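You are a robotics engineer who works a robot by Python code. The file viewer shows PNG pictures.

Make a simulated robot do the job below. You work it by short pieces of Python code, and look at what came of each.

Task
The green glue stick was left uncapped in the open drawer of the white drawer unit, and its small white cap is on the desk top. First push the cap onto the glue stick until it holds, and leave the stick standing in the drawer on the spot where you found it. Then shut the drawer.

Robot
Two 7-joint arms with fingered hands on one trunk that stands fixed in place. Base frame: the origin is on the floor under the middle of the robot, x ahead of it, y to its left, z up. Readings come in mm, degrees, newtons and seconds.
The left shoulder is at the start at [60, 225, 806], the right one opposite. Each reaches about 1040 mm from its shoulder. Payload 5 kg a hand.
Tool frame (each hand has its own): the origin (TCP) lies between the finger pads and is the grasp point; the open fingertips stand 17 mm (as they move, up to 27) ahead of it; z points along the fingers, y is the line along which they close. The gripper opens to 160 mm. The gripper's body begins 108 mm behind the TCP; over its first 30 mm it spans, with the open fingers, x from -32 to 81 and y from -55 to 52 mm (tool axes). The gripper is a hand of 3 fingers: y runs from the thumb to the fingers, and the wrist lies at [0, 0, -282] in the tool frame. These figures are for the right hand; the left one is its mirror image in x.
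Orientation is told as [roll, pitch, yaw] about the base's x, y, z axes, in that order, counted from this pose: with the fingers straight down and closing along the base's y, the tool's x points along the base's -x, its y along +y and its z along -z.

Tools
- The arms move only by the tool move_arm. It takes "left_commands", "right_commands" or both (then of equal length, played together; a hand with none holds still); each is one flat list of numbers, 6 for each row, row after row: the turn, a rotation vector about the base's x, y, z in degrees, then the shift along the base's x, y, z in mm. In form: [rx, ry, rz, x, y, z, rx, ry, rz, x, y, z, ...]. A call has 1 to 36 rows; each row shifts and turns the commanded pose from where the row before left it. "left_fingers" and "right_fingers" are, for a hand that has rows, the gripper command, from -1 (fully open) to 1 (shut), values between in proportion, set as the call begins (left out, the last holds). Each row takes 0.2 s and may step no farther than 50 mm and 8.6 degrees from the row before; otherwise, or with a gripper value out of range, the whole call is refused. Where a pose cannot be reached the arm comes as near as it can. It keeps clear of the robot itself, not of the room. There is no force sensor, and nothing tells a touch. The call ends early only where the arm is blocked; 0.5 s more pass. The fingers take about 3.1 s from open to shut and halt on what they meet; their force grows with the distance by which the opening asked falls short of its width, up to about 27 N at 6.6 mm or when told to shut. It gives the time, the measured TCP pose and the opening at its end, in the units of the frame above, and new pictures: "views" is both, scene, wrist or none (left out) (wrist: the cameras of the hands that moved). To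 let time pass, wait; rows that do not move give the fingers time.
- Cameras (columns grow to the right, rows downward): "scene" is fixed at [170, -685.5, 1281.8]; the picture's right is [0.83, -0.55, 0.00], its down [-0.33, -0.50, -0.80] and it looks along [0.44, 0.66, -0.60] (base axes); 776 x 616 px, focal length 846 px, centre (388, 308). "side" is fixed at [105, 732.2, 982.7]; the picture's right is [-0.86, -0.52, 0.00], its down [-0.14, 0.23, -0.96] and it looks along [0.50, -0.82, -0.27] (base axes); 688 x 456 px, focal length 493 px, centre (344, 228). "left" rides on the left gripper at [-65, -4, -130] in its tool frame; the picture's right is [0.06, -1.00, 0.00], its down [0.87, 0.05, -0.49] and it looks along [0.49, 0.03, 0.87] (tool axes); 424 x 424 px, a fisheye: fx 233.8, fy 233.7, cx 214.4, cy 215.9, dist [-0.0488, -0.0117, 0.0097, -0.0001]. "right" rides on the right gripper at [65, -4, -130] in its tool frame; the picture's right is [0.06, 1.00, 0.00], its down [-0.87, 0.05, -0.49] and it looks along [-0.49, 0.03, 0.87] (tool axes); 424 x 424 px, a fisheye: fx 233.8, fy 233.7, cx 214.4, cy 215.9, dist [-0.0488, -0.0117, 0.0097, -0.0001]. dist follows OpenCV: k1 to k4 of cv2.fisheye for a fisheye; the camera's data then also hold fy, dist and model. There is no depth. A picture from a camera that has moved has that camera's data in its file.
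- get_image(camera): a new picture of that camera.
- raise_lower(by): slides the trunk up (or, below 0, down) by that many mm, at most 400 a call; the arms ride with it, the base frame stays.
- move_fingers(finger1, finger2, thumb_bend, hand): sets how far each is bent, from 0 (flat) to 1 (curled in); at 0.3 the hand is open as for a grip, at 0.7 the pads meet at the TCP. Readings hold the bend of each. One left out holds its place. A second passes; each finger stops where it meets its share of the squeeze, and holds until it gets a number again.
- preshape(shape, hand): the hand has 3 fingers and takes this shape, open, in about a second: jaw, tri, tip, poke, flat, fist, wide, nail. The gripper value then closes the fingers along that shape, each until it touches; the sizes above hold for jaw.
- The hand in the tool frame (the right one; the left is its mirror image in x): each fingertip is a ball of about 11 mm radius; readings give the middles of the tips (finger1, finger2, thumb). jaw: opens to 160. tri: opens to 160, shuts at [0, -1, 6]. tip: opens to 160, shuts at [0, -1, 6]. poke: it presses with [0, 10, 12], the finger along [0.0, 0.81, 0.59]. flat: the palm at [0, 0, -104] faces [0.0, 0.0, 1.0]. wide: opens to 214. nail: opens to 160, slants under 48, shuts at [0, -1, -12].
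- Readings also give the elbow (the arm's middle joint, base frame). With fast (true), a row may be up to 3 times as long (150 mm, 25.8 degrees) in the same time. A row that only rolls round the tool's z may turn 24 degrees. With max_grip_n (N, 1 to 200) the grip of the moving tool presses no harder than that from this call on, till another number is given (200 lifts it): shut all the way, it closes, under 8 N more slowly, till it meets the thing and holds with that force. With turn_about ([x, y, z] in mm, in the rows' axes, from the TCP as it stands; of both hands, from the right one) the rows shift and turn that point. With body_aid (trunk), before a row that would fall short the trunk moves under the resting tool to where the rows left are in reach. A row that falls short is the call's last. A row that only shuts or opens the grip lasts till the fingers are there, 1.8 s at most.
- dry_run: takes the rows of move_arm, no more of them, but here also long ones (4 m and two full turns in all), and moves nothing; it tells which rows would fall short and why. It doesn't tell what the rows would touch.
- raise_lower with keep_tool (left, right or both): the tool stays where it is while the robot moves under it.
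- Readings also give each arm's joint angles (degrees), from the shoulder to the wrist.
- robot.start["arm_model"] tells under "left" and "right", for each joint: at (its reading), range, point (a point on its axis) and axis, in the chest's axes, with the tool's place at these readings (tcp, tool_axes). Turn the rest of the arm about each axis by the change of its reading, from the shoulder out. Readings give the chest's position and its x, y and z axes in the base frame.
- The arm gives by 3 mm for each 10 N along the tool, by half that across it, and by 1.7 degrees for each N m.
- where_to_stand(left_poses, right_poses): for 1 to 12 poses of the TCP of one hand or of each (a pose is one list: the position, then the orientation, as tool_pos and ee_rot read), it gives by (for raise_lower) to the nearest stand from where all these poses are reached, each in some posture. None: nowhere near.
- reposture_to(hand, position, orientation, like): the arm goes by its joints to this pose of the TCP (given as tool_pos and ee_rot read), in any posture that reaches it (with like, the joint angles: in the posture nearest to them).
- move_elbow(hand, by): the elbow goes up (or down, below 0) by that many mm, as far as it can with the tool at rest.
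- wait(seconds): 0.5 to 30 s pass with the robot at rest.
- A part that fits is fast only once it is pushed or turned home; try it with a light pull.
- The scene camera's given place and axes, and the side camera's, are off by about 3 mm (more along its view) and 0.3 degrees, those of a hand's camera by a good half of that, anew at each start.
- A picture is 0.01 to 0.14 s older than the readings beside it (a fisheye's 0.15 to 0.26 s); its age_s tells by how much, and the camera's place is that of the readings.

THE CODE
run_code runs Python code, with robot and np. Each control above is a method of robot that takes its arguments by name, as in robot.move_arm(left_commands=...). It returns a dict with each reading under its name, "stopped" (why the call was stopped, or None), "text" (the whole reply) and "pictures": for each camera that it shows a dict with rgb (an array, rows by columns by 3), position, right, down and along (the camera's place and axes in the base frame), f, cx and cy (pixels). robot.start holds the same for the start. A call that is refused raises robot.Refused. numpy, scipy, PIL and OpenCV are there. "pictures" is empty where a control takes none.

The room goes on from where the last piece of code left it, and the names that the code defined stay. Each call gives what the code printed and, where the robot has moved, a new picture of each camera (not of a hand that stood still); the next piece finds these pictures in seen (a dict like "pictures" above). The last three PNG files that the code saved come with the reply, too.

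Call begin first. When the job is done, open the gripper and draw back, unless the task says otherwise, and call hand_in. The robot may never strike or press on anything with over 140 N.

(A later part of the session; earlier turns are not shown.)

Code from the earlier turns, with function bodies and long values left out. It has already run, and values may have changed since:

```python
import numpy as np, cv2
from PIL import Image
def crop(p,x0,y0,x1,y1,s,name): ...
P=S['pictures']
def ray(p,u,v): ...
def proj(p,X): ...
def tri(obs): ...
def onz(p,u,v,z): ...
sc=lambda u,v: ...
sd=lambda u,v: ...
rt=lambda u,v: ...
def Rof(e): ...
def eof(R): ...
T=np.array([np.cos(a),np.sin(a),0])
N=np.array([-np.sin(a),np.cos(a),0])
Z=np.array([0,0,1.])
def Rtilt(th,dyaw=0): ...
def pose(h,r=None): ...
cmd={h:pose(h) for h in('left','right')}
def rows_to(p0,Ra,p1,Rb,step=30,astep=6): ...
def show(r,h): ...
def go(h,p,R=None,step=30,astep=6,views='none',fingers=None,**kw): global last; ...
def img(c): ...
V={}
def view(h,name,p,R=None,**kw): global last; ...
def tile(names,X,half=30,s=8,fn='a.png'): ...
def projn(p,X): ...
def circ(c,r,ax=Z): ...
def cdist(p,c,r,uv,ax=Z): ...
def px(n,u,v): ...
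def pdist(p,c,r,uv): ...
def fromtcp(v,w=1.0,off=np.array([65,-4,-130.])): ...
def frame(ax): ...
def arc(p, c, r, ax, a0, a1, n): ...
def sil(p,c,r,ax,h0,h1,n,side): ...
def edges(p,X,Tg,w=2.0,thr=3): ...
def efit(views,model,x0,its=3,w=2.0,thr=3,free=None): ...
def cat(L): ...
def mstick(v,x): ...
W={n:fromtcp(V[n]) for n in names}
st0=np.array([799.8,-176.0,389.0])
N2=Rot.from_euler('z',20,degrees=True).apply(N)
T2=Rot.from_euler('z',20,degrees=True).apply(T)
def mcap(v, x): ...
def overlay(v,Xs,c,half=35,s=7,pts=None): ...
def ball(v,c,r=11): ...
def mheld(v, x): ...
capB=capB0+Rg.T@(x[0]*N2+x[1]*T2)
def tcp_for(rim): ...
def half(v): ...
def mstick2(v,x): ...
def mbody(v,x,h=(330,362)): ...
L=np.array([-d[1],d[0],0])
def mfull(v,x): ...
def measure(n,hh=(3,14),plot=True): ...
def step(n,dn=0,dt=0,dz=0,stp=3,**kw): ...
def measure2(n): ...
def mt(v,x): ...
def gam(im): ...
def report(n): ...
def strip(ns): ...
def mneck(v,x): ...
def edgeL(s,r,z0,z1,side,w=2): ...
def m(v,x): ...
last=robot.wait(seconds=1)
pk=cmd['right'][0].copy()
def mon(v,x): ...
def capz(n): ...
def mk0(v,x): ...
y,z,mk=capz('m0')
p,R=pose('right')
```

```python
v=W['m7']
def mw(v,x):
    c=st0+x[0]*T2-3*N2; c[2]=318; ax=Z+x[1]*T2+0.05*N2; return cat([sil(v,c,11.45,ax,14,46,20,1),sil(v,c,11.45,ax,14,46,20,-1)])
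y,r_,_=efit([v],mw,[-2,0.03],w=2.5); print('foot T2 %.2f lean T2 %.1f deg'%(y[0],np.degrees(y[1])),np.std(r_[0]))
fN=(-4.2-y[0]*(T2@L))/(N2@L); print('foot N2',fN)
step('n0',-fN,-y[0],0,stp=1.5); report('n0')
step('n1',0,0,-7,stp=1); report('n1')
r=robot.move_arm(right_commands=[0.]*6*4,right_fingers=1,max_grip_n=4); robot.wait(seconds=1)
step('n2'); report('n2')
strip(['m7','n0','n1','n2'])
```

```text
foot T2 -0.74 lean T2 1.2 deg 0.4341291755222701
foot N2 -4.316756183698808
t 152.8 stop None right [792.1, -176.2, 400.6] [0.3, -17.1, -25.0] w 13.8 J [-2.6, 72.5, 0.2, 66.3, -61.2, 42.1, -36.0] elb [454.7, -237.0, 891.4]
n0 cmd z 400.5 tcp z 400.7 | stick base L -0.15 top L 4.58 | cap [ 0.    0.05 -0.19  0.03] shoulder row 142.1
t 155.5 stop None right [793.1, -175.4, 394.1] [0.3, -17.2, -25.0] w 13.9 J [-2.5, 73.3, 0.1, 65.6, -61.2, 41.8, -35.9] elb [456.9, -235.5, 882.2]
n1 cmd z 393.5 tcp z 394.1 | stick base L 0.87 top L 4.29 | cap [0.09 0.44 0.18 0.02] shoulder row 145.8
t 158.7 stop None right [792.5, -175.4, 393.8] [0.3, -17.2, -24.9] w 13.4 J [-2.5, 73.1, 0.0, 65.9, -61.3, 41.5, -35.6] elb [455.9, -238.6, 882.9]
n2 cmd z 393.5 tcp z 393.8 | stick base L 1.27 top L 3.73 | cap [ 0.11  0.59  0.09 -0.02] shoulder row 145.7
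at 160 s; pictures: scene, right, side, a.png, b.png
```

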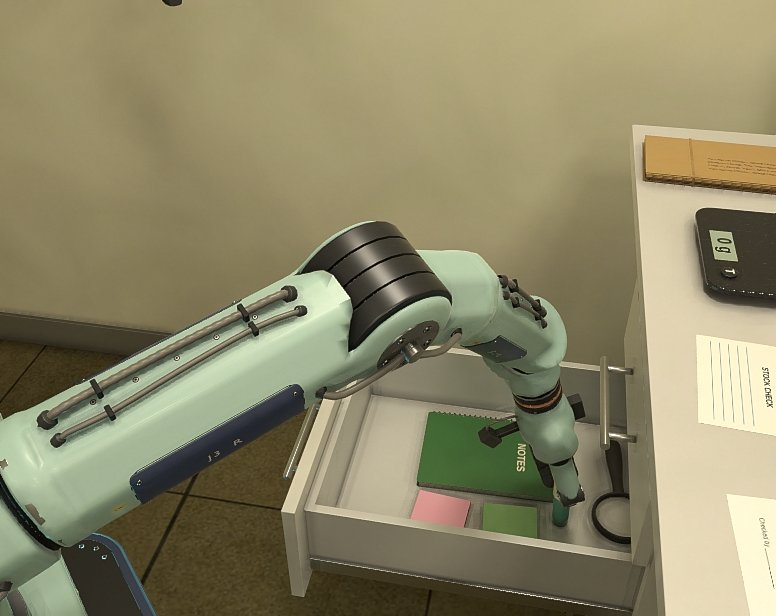

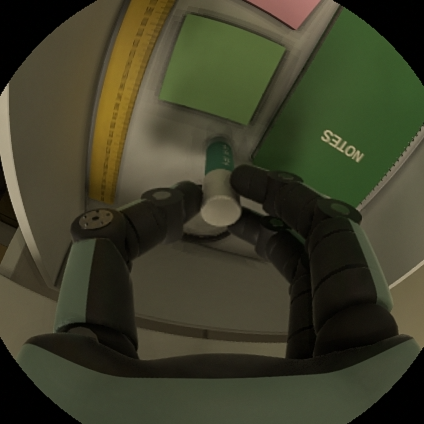

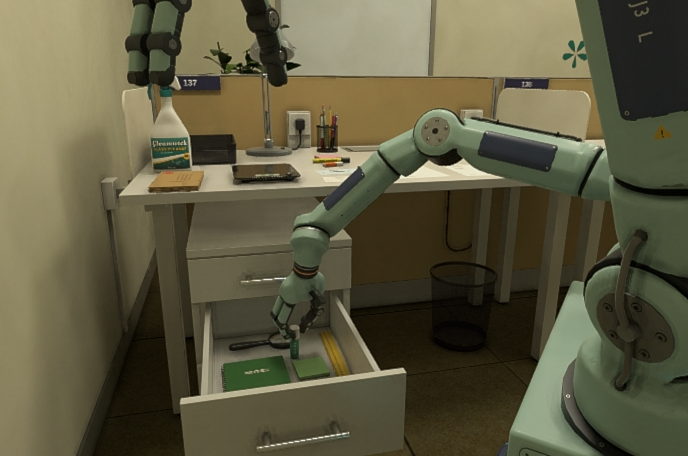

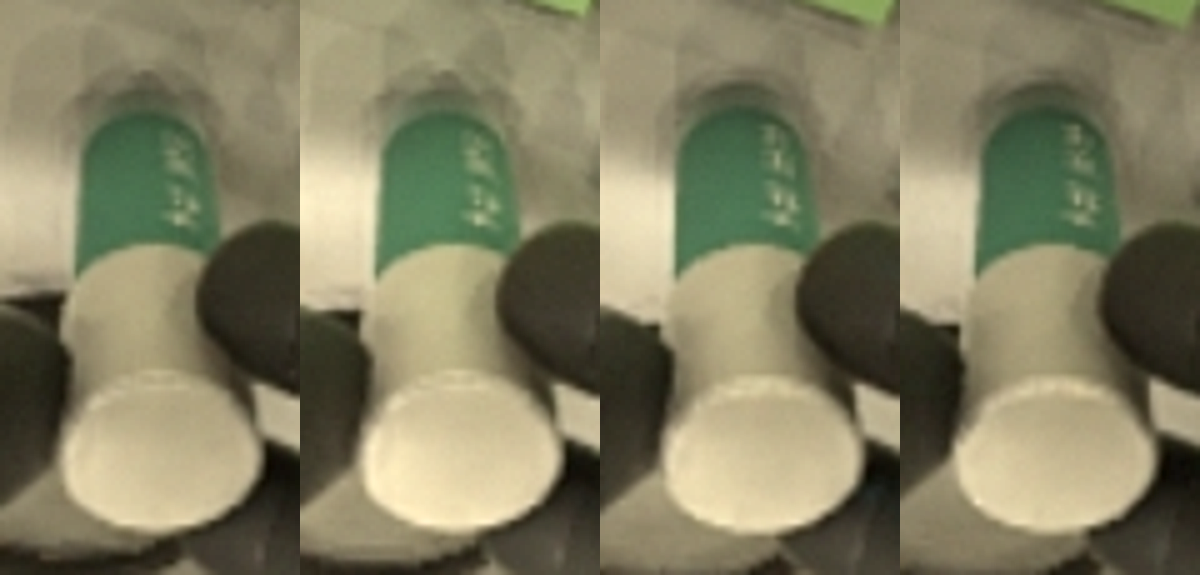

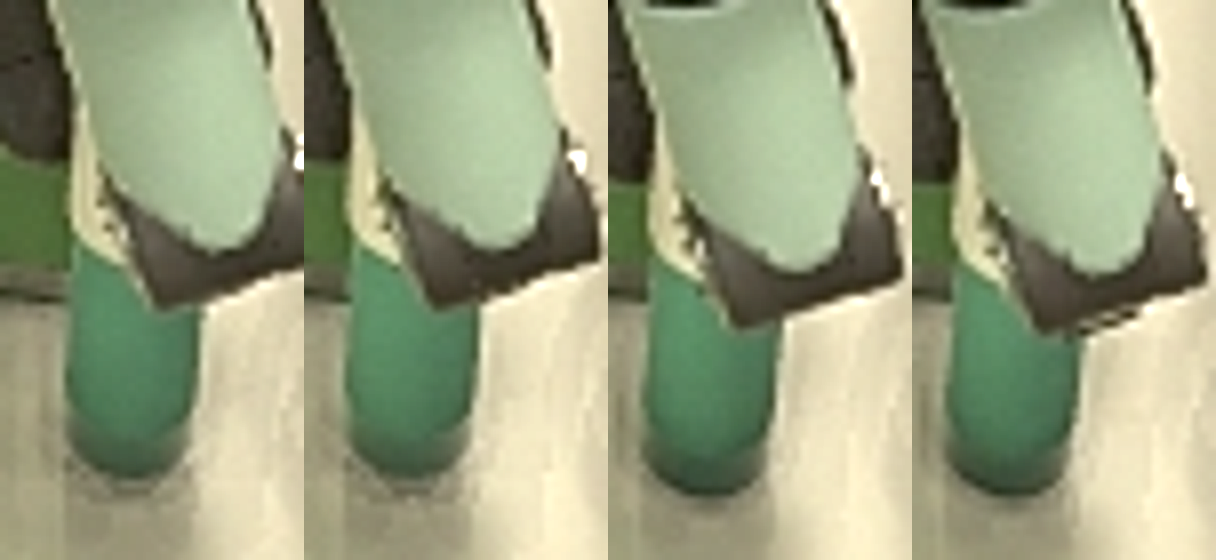

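```python
step('n3',-2.8,0,0,stp=0.7); report('n3')
step('n4',0,0,0,fingers=0.55); robot.wait(seconds=1); step('n4'); report('n4')
step('n5',0,0,35,stp=8); step('n6',70,0,0,stp=15); y,z,mk=capz('n6'); report('n6')
Image.fromarray(np.hstack([np.array(Image.fromarray(q['rgb'][465:535,548:586]).resize((38*12,70*12),Image.BICUBIC)) for q in [V['sc_k1'],V['sc_n6']]])).save('b.png')
Image.fromarray(np.hstack([overlay(W[n],[],st0-30*Z,half=45,s=7) for n in('k1','n6')])).save('a.png')
```

```text
t 160.5 stop None right [794.6, -176.5, 394.7] [0.3, -17.2, -24.8] w 13.4 J [-2.3, 73.4, 0.2, 65.1, -61.1, 42.0, -36.4] elb [455.0, -238.4, 884.0]
n3 cmd z 393.5 tcp z 394.7 | stick base L 1.00 top L 2.39 | cap [ 0.18  0.05  0.21 -0.  ] shoulder row 138.5
t 162.7 stop None right [793.2, -176.5, 392.0] [0.3, -17.1, -24.8] w 34.0 J [-2.2, 73.6, 0.2, 65.1, -61.1, 41.9, -36.3] elb [454.8, -238.7, 882.7]
t 164.8 stop None right [793.3, -176.5, 392.1] [0.3, -17.1, -24.8] w 34.0 J [-2.2, 73.6, 0.2, 65.1, -61.1, 41.9, -36.3] elb [454.8, -238.7, 882.7]
n4 cmd z 393.5 tcp z 392.1 | stick base L 0.92 top L 1.71 | cap [-2.83 -0.21  1.01  0.02] shoulder row 145.9
t 167.1 stop None right [794.4, -177.7, 427.0] [0.3, -17.1, -24.8] w 34.1 J [-3.0, 69.8, 0.7, 67.2, -60.4, 44.0, -38.0] elb [450.7, -238.6, 908.1]
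t 169.4 stop None right [731.0, -147.8, 428.4] [0.3, -17.2, -24.8] w 34.1 J [-8.8, 64.1, -3.6, 84.0, -65.0, 35.5, -20.7] elb [435.9, -219.1, 953.2]
n6 stick [ 798.  -175.1] rim z 369.51 0.3 0.39
n6 cmd z 428.5 tcp z 428.2 | stick base L 1.32 top L 0.56 | cap [ 1.09  3.18  2.91 -0.08] shoulder row 164.1
at 170 s; pictures: scene, right, side, b.png, a.png
```

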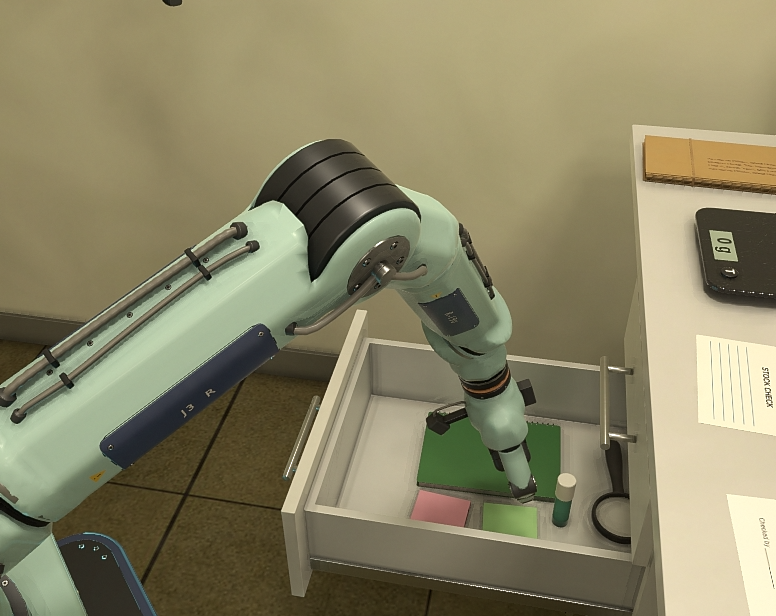

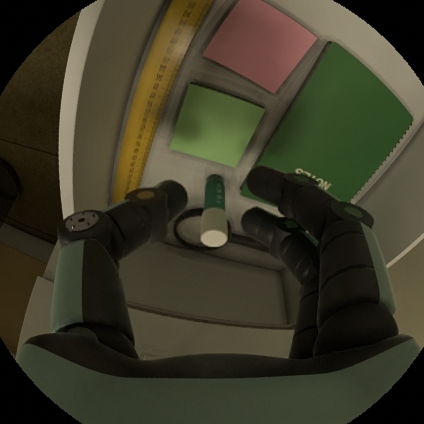

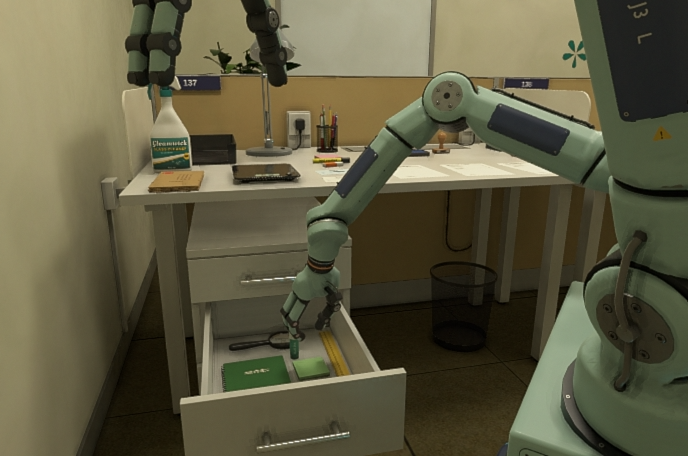

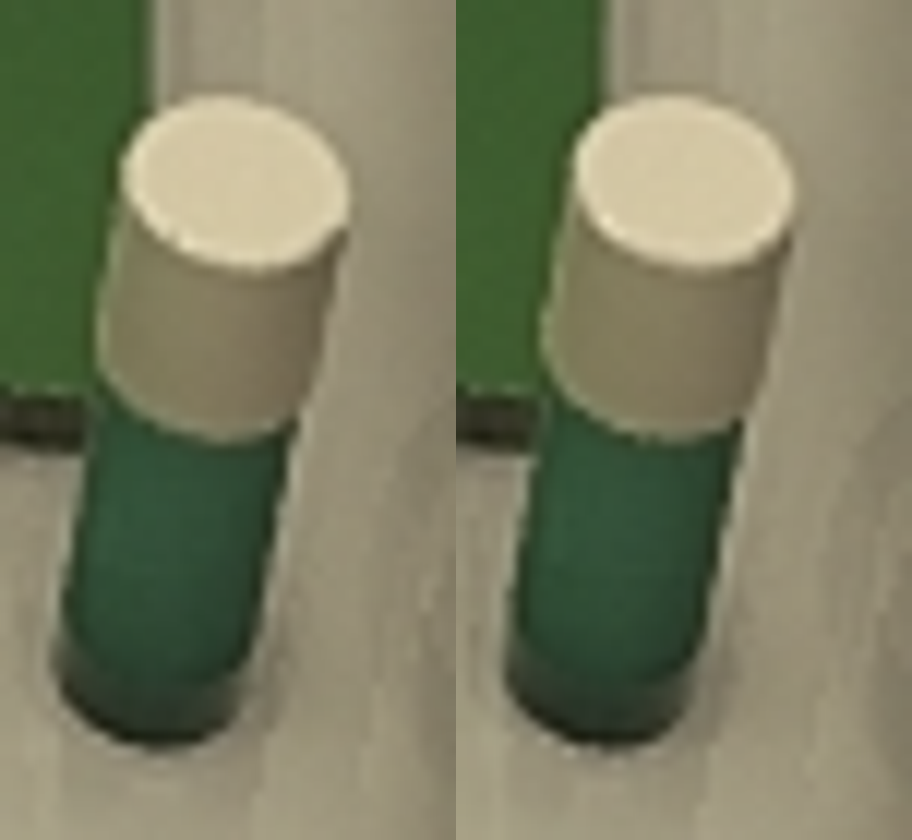

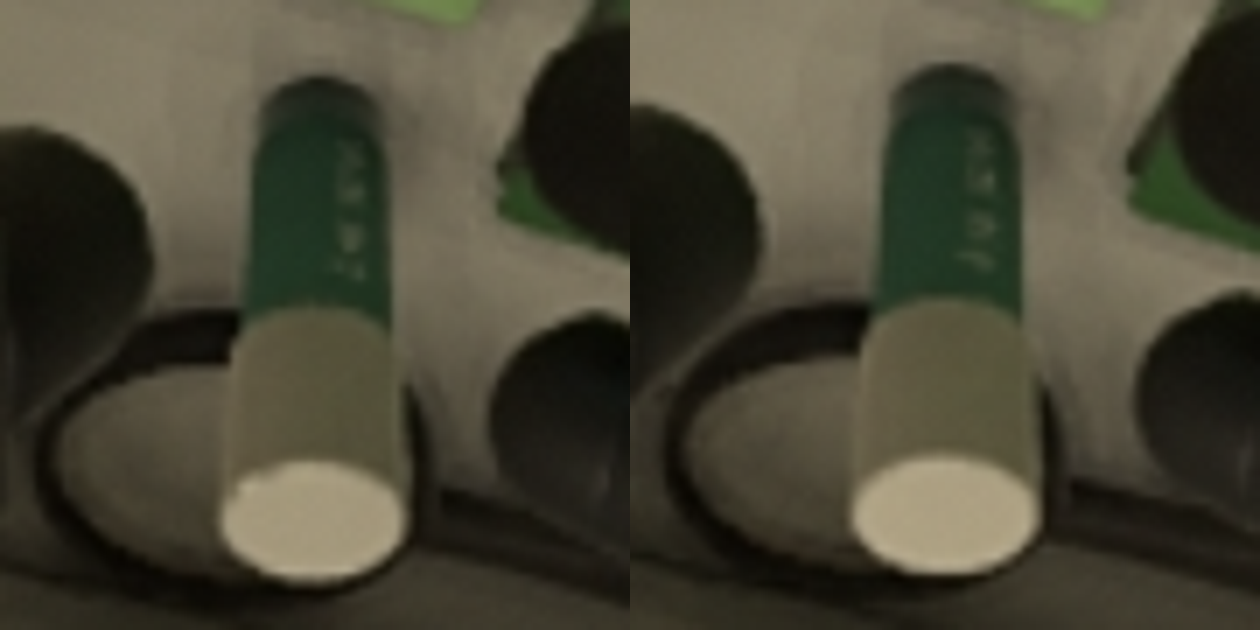

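```python
pq=pk+1.2*N2-0.4*T2
go('right',pq+25*Z,step=15)
go('right',pq-10*Z,step=5)
step('q0'); report('q0')
r=robot.move_arm(right_commands=[0.]*6*12,right_fingers=1,max_grip_n=5); robot.wait(seconds=2)
step('q1'); report('q1'); print(last['right_fingertips'])
step('q2',0,0,6,stp=1.5); robot.wait(seconds=1.5); step('q2'); report('q2')
strip(['q0','q1','q2'])
```

```text
t 171.6 stop None right [794.0, -177.0, 430.2] [0.3, -17.0, -24.8] w 34.1 J [-2.9, 69.4, 1.2, 67.3, -60.9, 44.6, -38.2] elb [452.4, -242.9, 910.5]
t 173.3 stop None right [795.1, -178.6, 394.2] [0.4, -17.0, -24.8] w 34.1 J [-2.1, 73.2, 0.4, 65.2, -61.1, 42.2, -36.7] elb [455.6, -239.5, 885.7]
t 173.6 stop None right [795.1, -178.5, 394.3] [0.4, -17.0, -24.8] w 34.1 J [-2.1, 73.2, 0.3, 65.2, -61.2, 42.1, -36.7] elb [455.6, -239.5, 885.7]
q0 cmd z 395.5 tcp z 394.4 | stick base L 1.28 top L 0.73 | cap [ 0.54  1.73 -0.2  -0.01] shoulder row 147.0
t 179.9 stop None right [795.1, -178.3, 394.2] [0.4, -17.0, -24.8] w 15.0 J [-2.1, 73.2, 0.4, 65.2, -61.1, 42.1, -36.7] elb [455.6, -239.5, 885.7]
q1 cmd z 395.5 tcp z 394.2 | stick base L -1.10 top L 0.93 | cap [ 0.3   0.92 -0.17 -0.  ] shoulder row 143.1
[[14.0, 20.1, 5.8], [-14.7, 18.5, 5.8], [-0.1, -17.5, 5.0]]
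t 182.1 stop None right [795.4, -176.9, 400.5] [0.4, -17.0, -24.8] w 15.0 J [-2.4, 72.5, 0.4, 65.7, -61.0, 42.5, -36.8] elb [452.1, -237.0, 890.5]
t 184.7 stop None right [793.9, -176.7, 400.5] [0.4, -17.0, -24.8] w 14.9 J [-2.3, 72.6, 0.5, 65.4, -61.0, 42.6, -37.0] elb [454.8, -237.3, 886.5]
q2 cmd z 401.5 tcp z 400.5 | stick base L -0.74 top L 1.56 | cap [ 0.32  0.78 -0.15  0.01] shoulder row 142.2
at 186 s; pictures: scene, right, side, a.png, b.png
```

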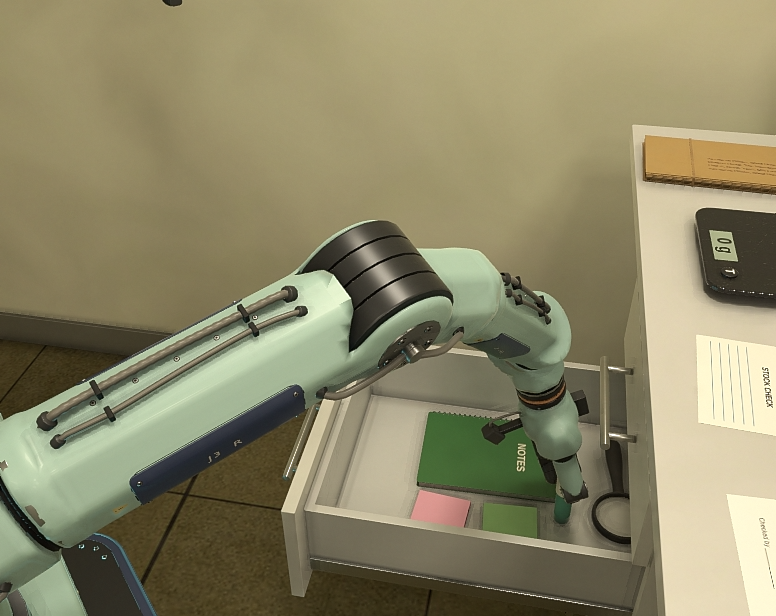

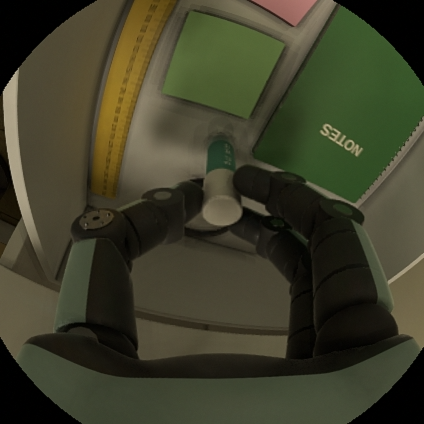

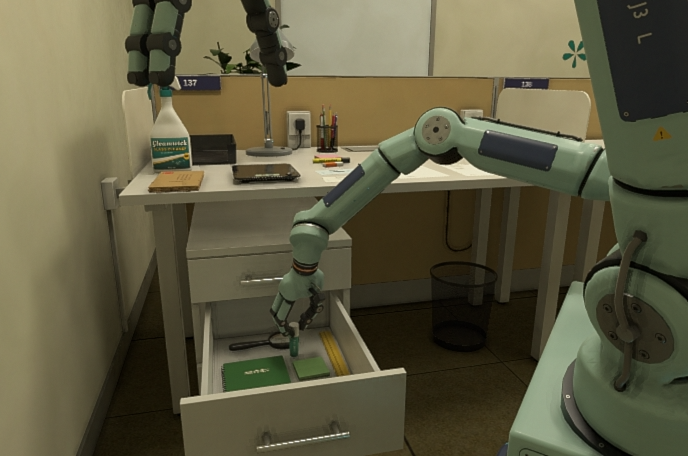

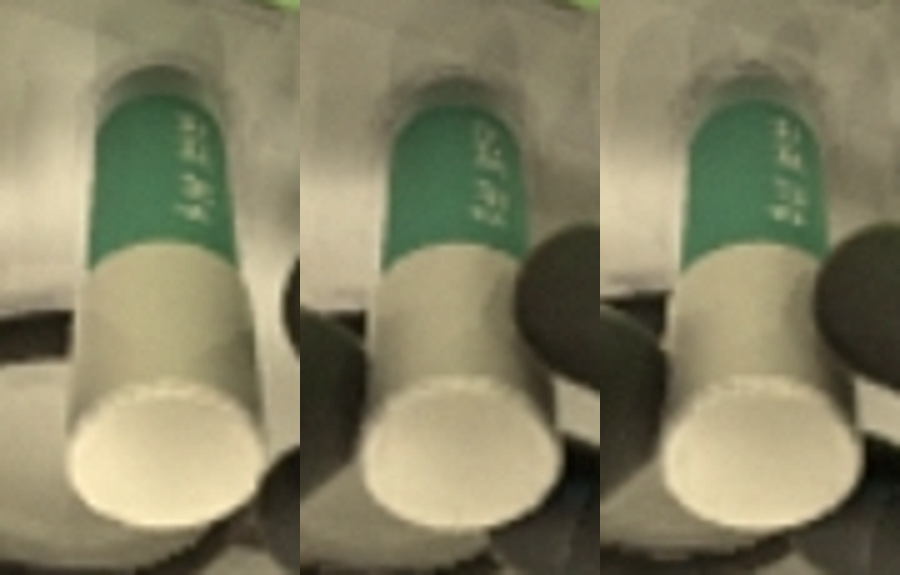

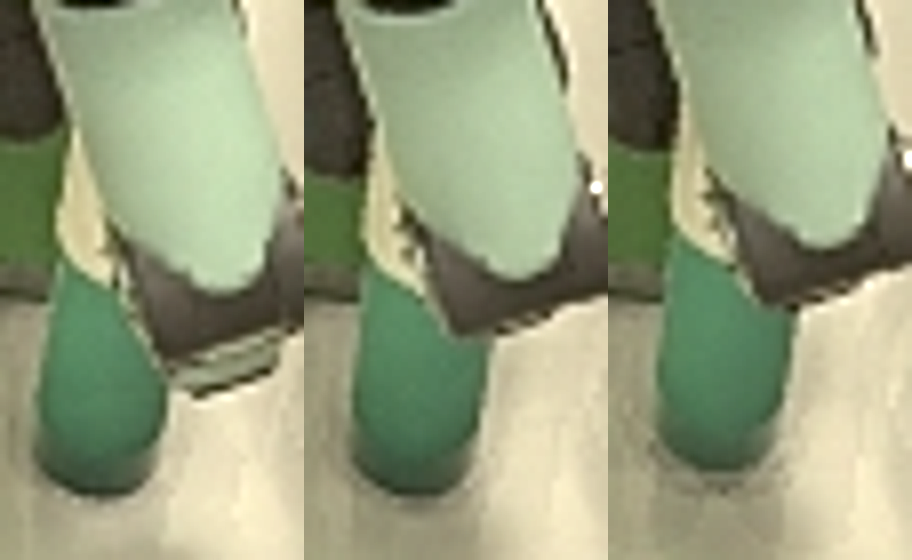

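```python
step('q3',0.4,0.5,-6.5,stp=1); report('q3')
step('q4',0,0,0,fingers=0.55); robot.wait(seconds=1); step('q4'); report('q4')
step('q5',0,0,35,stp=8); step('q6',70,0,0,stp=15); y,z,mk=capz('q6')
go('right',st0+150*N+140*Z)
V['sc_end']=img('scene')
Image.fromarray(np.hstack([np.array(Image.fromarray(q['rgb'][465:535,548:586]).resize((38*12,70*12),Image.BICUBIC)) for q in [P['scene'],V['sc_end']]])).save('b.png')
fL=np.array([732.1,240.5,455.4]); fR=np.array([439.7,-54.5,454.7])
print('front N,T',(fL-st0)@N,(fR-st0)@N,(fL-st0)@T,(fR-st0)@T,'handle N',(np.array([555.6,126.2,369])-st0)@N)
for th,t_ in[(40,0),(40,-60),(45,20)]:
    Rp=Rtilt(th); b=np.array([st0[0],st0[1],0])+t_*T
    wp=[b+425*N+530*Z,b+425*N+422*Z,b+200*N+422*Z,b-45*N+422*Z]
    rw=rows_to(*cmd['right'],wp[0],Rp,1000,100)
    for i in range(3): rw+=[0,0,0]+list(wp[i+1]-wp[i])
    print(th,t_,robot.dry_run(right_commands=[float(x) for x in rw])['text'])
```

```text
t 187.1 stop None right [793.7, -176.9, 394.2] [0.4, -17.0, -24.8] w 14.9 J [-2.3, 73.3, 0.3, 65.2, -61.1, 42.2, -36.6] elb [454.5, -236.9, 883.3]
q3 cmd z 395.0 tcp z 394.3 | stick base L 0.28 top L 3.23 | cap [ 0.41  0.96 -0.13  0.  ] shoulder row 144.1
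t 189.3 stop None right [793.7, -177.0, 394.4] [0.4, -17.0, -24.8] w 35.1 J [-2.3, 73.3, 0.3, 65.2, -61.1, 42.1, -36.6] elb [454.9, -237.0, 882.7]
t 191.4 stop None right [793.7, -177.0, 394.4] [0.4, -17.0, -24.8] w 34.9 J [-2.3, 73.3, 0.3, 65.2, -61.1, 42.1, -36.6] elb [454.9, -237.0, 882.7]
q4 cmd z 395.0 tcp z 394.4 | stick base L 0.28 top L 2.26 | cap [-1.01  0.76  0.34 -0.  ] shoulder row 141.5
t 193.7 stop None right [794.5, -176.6, 428.1] [0.4, -17.0, -24.8] w 34.9 J [-3.1, 69.7, 0.7, 67.1, -60.4, 44.2, -38.1] elb [451.9, -240.3, 907.9]
t 195.8 stop None right [731.4, -147.7, 430.3] [0.3, -17.3, -24.8] w 35.2 J [-8.6, 64.2, -3.4, 83.6, -65.0, 35.8, -21.2] elb [435.5, -221.0, 957.3]
q6 stick [ 797.6 -174.5] rim z 369.58 0.31 0.36
t 198.1 stop None right [694.3, -67.8, 528.2] [0.3, -17.3, -24.9] w 35.2 J [-18.5, 55.4, -1.5, 90.0, -62.6, 44.6, -19.9] elb [395.0, -184.6, 1025.6]
front N,T 341.51808731335956 341.12947873737795 247.8324757529257 -167.52593451870308 handle N 386.21763211321667
40 0 every row is in reach
right fingertips at the last pose, as now bent (base frame): [[847.0, -180.0, 407.0], [863.0, -198.0, 426.0], [813.0, -230.0, 417.0]]
40 -60 every row is in reach
right fingertips at the last pose, as now bent (base frame): [[805.0, -223.0, 407.0], [821.0, -240.0, 426.0], [771.0, -273.0, 417.0]]
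45 20 every row is in reach
right fingertips at the last pose, as now bent (base frame): [[862.0, -167.0, 407.0], [877.0, -183.0, 427.0], [828.0, -216.0, 418.0]]
at 198 s; pictures: scene, right, side, b.png
```

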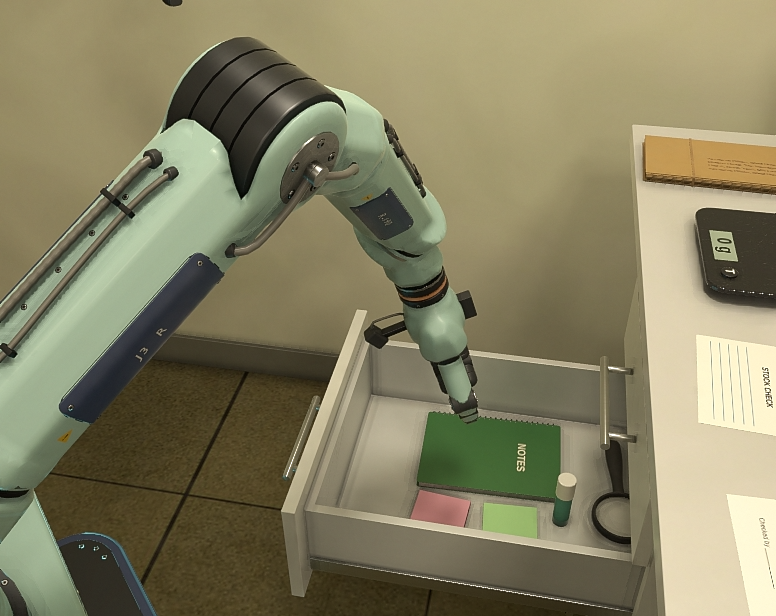

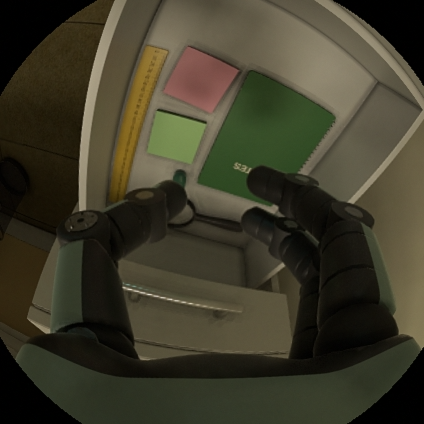

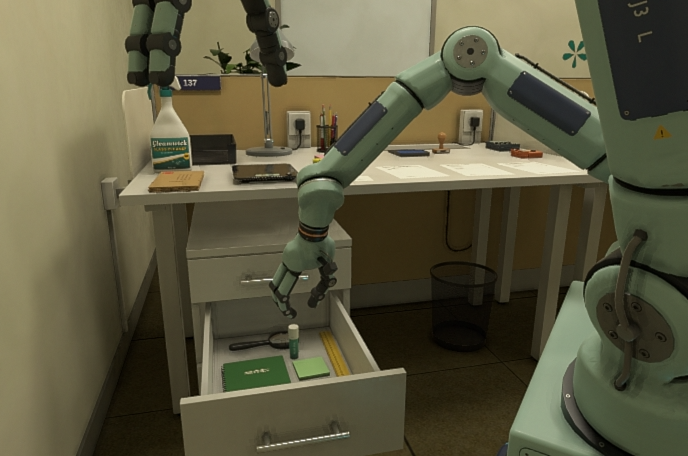

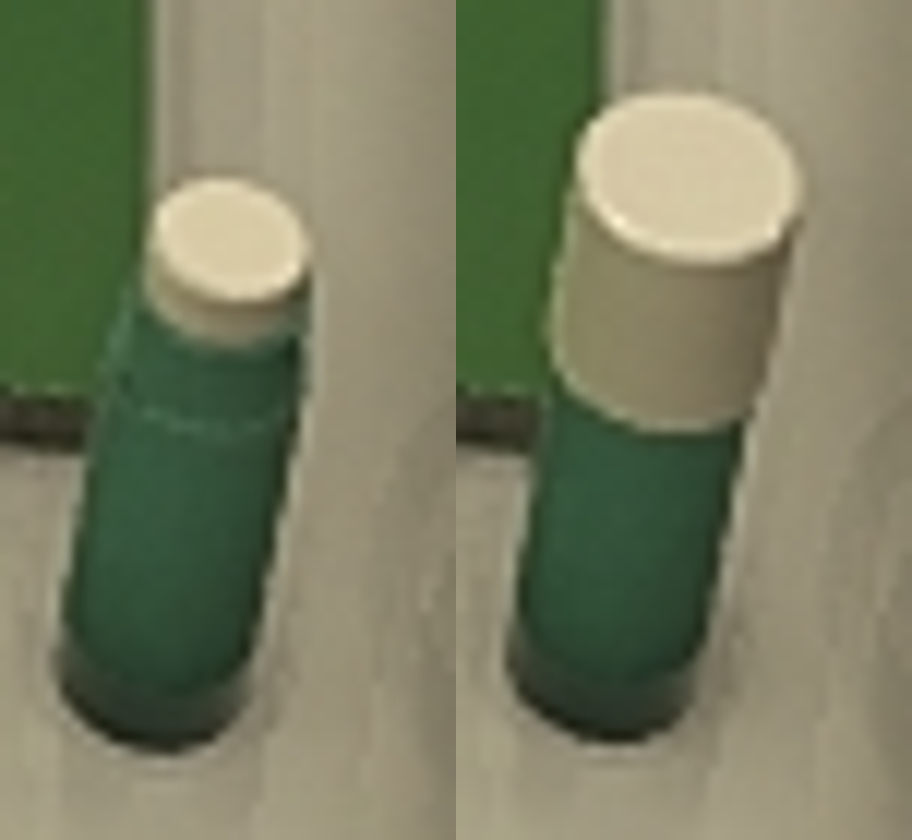

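```python
Rp=Rtilt(42); b=np.array([st0[0],st0[1],0])+10*T
go('right',b+280*N+545*Z,Rtilt(30),fingers=0.97,max_grip_n=15)
go('right',b+410*N+530*Z,Rp)
view('right','p0',b+405*N+424*Z,step=20); print(last['right_fingertips'])
```

```text
t 199.6 stop None right [608.3, 30.6, 543.6] [0.5, -30.2, -45.1] w 0.0 J [-44.0, 61.0, -11.1, 94.8, -68.1, 54.7, 19.8] elb [332.5, -44.6, 1044.0]
t 201.3 stop None right [514.4, 120.9, 529.0] [0.5, -42.2, -45.1] w 0.0 J [-62.0, 71.3, -12.2, 92.5, -69.6, 65.9, 31.7] elb [251.4, 67.4, 1009.5]
t 203.3 stop None right [520.5, 117.6, 421.6] [0.5, -42.2, -45.1] w 0.0 J [-59.1, 83.6, -12.0, 87.1, -72.0, 60.5, 40.3] elb [274.8, 96.4, 926.2]
[[15.1, 6.4, 5.0], [-14.8, 5.9, 5.7], [0.0, -5.3, 3.1]]
at 205 s; pictures: scene, right, side
```

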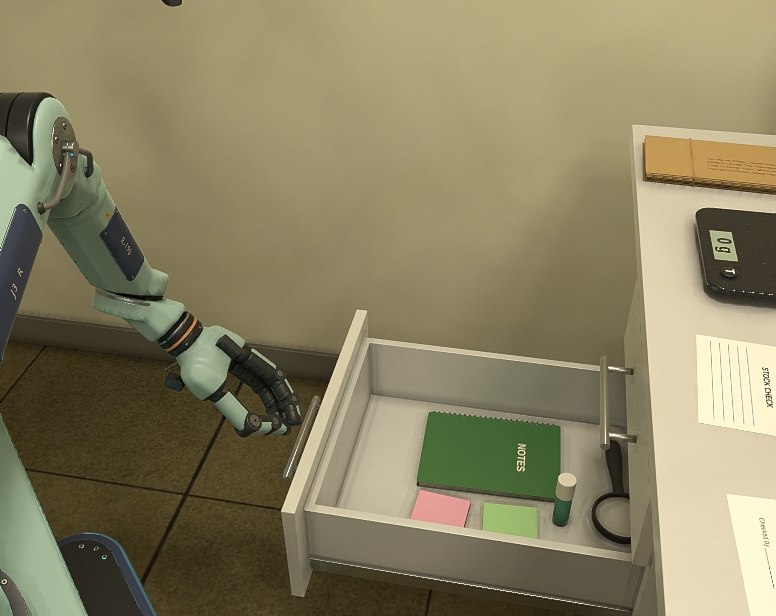

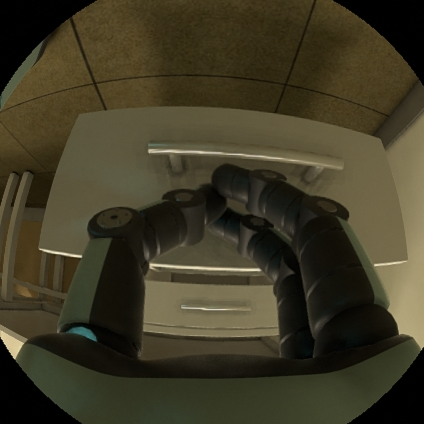

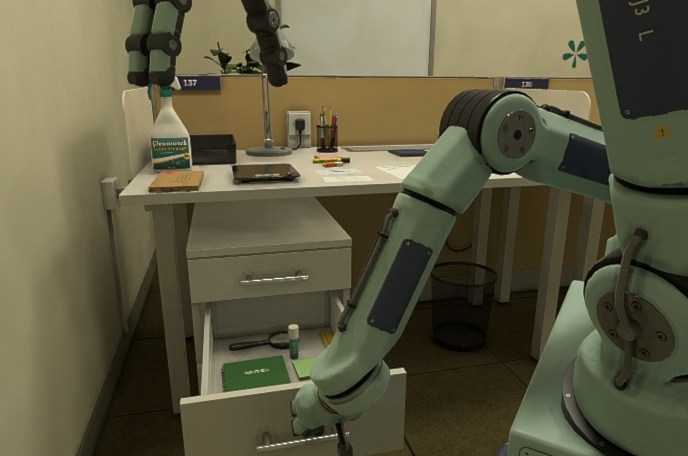

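```python
def push(ds,h='right'):
    global last
    rw=[]
    for s in ds: rw+=[0,0,0]+list(-s*N)
    r=robot.move_arm(right_commands=[float(x) for x in rw]); last=r
    cmd[h]=(cmd[h][0]-sum(ds)*N,cmd[h][1])
    if r['stopped']: print(r['text'])
    p=pose(h)[0]; print('cmd N %.1f tcp N %.1f T %.1f z %.1f'%((cmd[h][0]-st0)@N,(p-st0)@N,(p-st0)@T,p[2]),r['right_ee_rot'],r['stopped'],r['right_elbow'])
push([3]*6+[2]*14+[3]*6+[2,1])
crop(img('scene'),260,290,660,610,3,'a.png')
```

```text
cmd N 338.0 tcp N 341.4 T 12.4 z 422.7 [0.5, -41.9, -45.0] None [300.0, 71.8, 934.7]
at 214 s; pictures: scene, right, side, a.png
```

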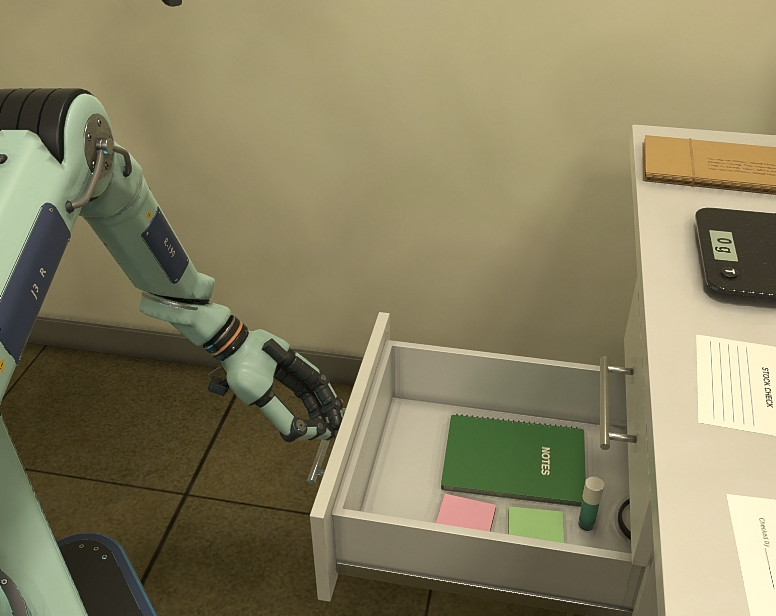

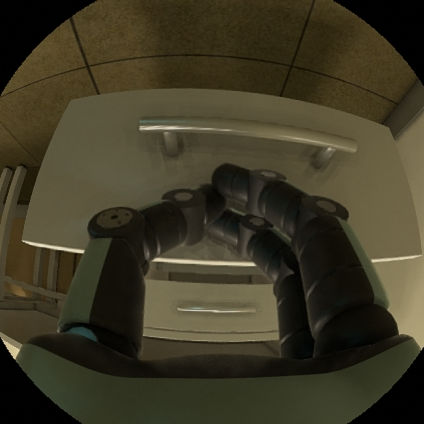

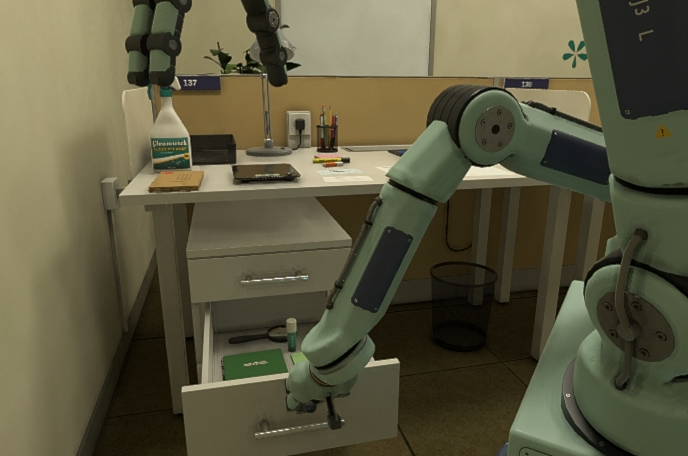

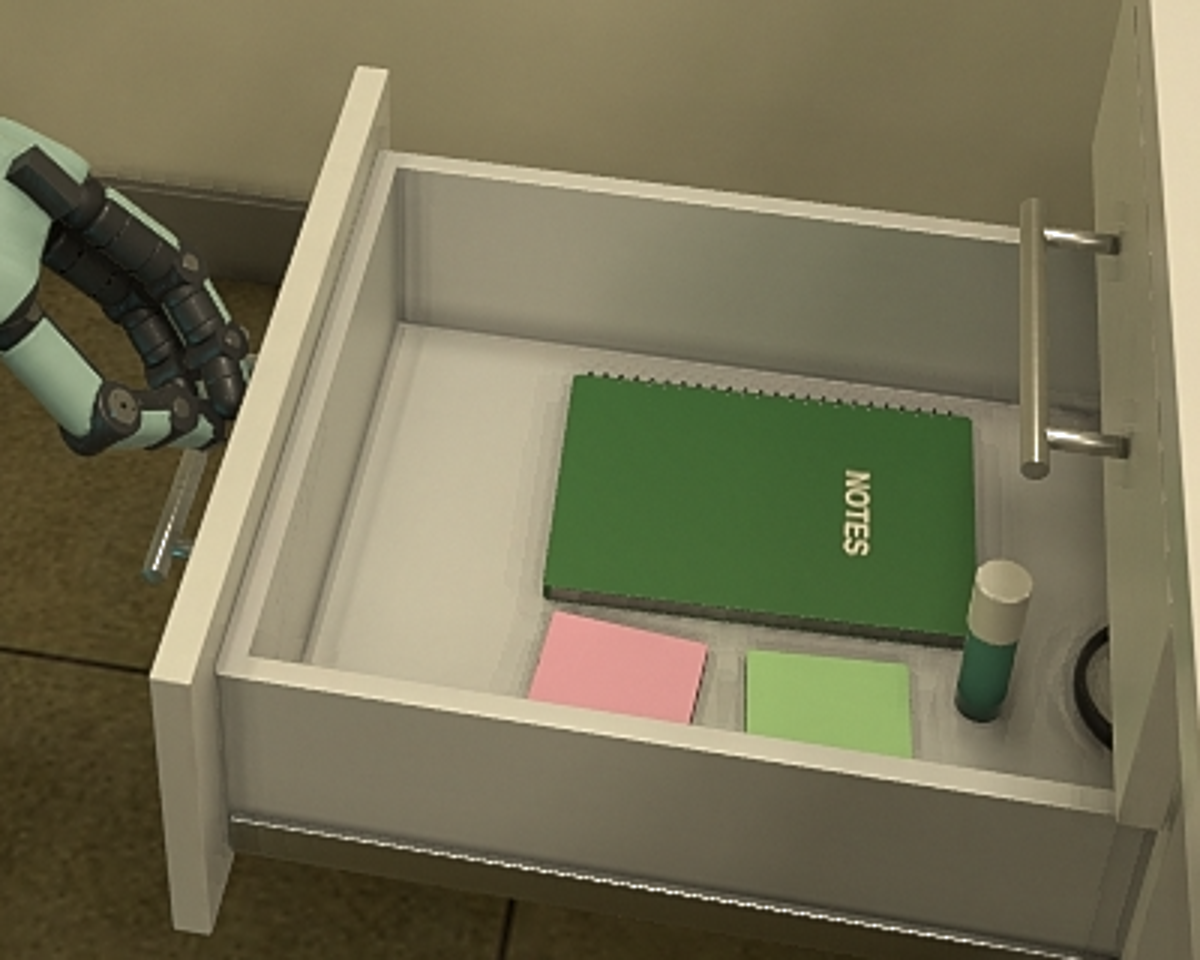

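```python
push([1,2,3,4]+[5]*20+[4,3,2,1])
s1_=img('side')
push([1,2,3,4]+[5]*14+[4,3,2,1])
s2_=img('side')
Image.fromarray(np.hstack([np.array(Image.fromarray(q['rgb'][250:440,170:410]).resize((720,570),Image.BICUBIC)) for q in (s1_,s2_)])).save('a.png')
```

```text
cmd N 218.0 tcp N 221.6 T 10.5 z 422.1 [0.5, -41.9, -44.9] None [351.0, 23.2, 933.6]
cmd N 128.0 tcp N 133.5 T 10.4 z 423.3 [0.5, -41.9, -44.9] None [390.1, -18.5, 922.7]
at 227 s; pictures: scene, right, side, a.png
```

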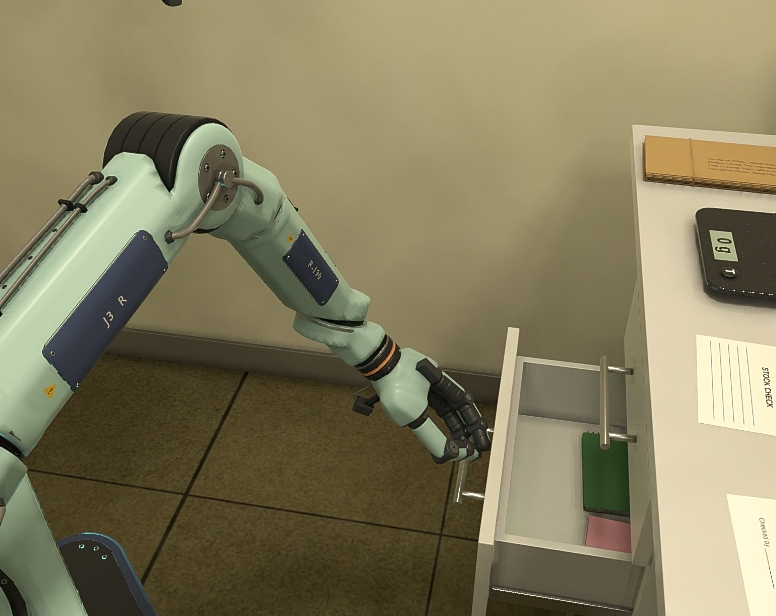

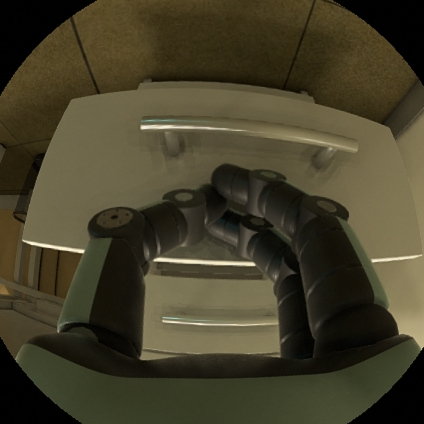

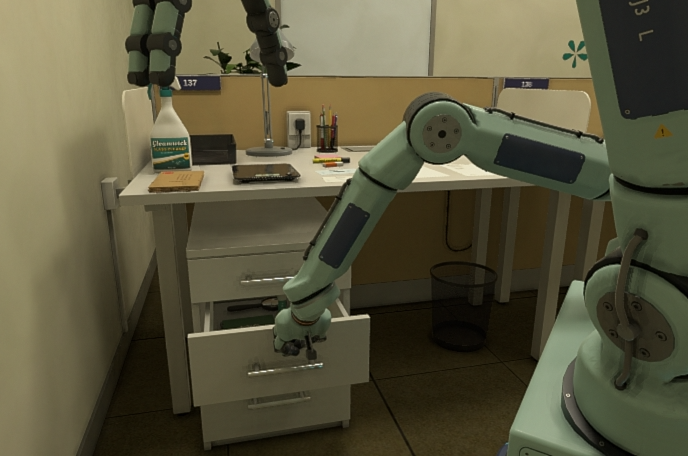

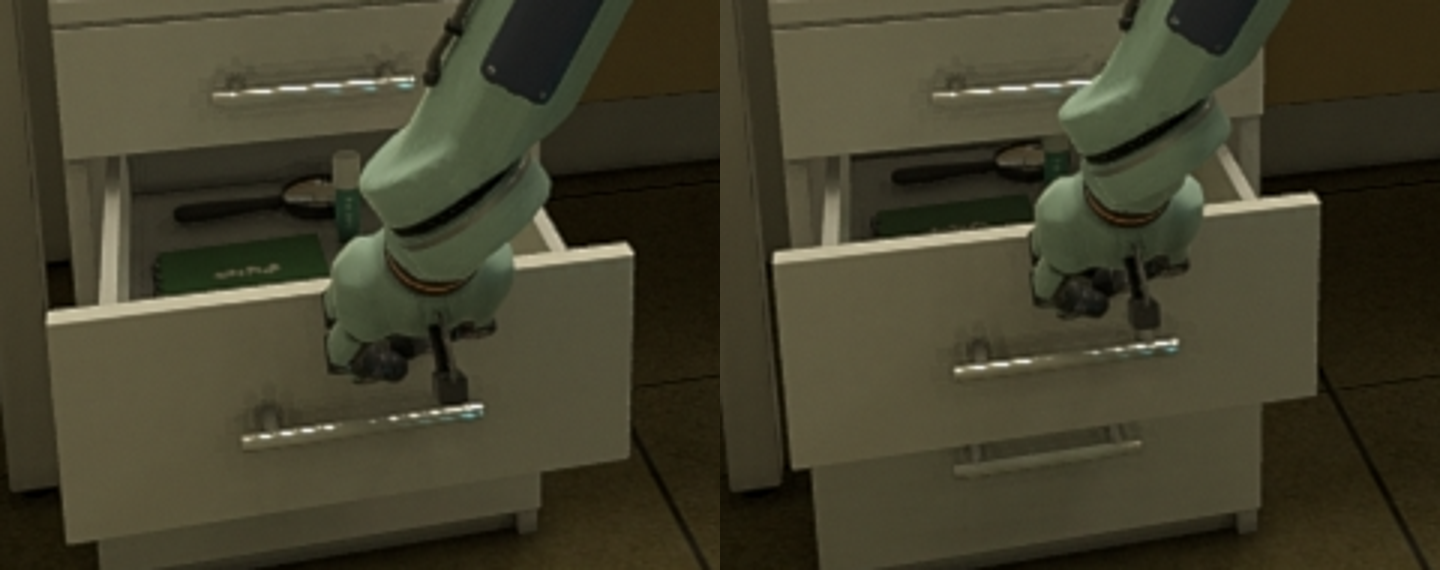

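```python
push([1,2,3,4]+[4.5]*22+[3.5,3,3,3,3,2,1.5,1])
crop(img('scene'),470,310,700,616,3,'a.png')
```

```text
cmd N -1.0 tcp N 2.5 T 10.6 z 423.8 [0.5, -41.9, -44.9] None [429.6, -91.1, 890.5]
at 234 s; pictures: scene, right, side, a.png
```

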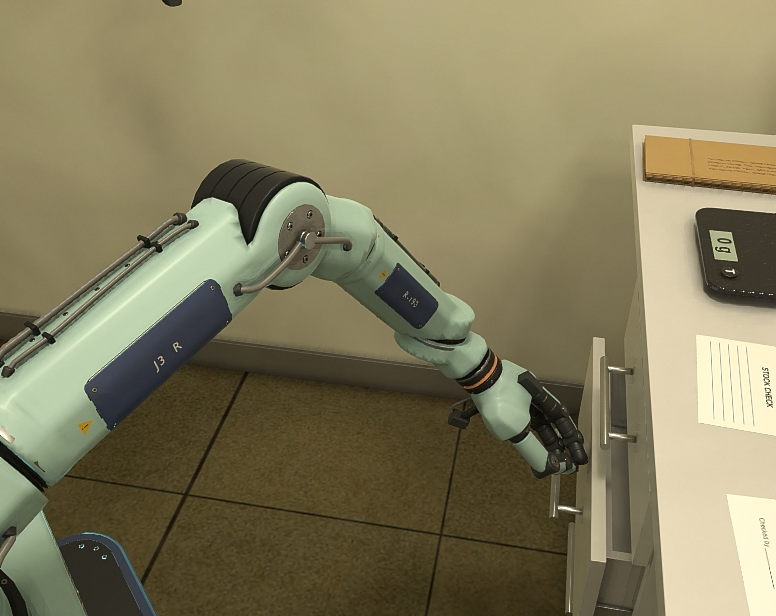

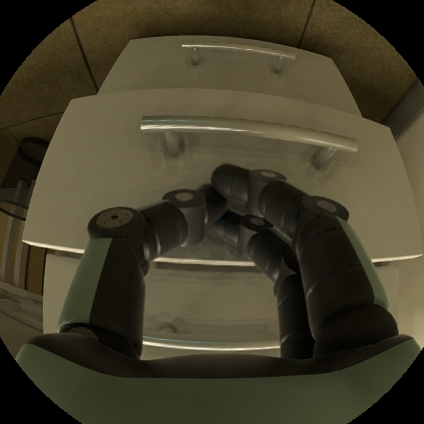

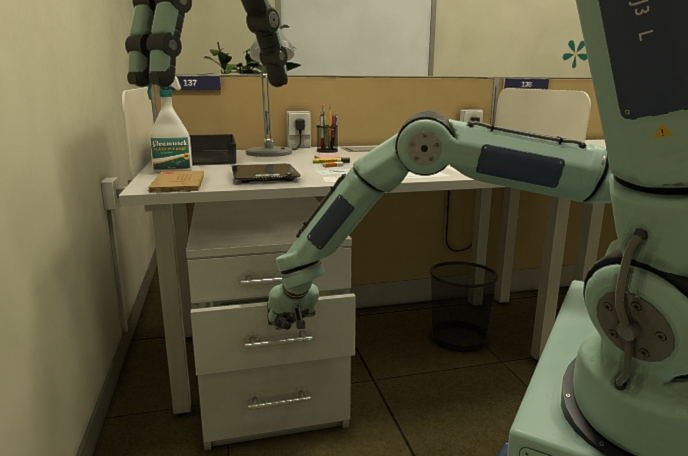

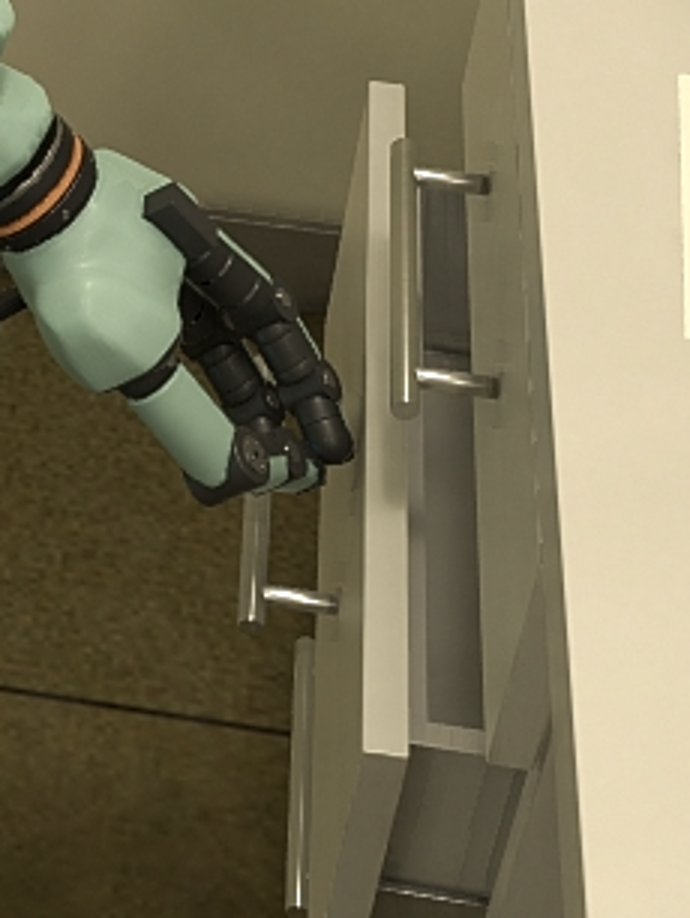

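```python
push([1,1.5]+[2]*15+[1.5,1])
for i in range(7):
    push([1]*3)
    lag=(pose('right')[0]-cmd['right'][0])@N
    if lag>7: break
crop(img('scene'),500,310,700,616,3,'a.png')
```

```text
cmd N -36.0 tcp N -33.9 T 10.3 z 423.8 [0.5, -42.0, -45.1] None [441.2, -111.8, 874.1]
cmd N -39.0 tcp N -36.9 T 9.3 z 423.0 [0.5, -42.0, -45.1] None [442.1, -115.7, 874.5]
cmd N -42.0 tcp N -39.4 T 10.0 z 423.2 [0.4, -42.0, -45.1] None [442.4, -117.2, 872.4]
cmd N -45.0 tcp N -41.5 T 11.0 z 422.1 [0.5, -42.0, -45.2] None [442.9, -117.6, 867.4]
cmd N -48.0 tcp N -41.8 T 10.7 z 422.6 [0.5, -41.9, -45.2] None [444.9, -117.2, 872.5]
cmd N -51.0 tcp N -43.2 T 10.6 z 423.6 [0.5, -41.9, -45.2] None [443.4, -119.4, 867.6]
at 242 s; pictures: scene, right, side, a.png
```

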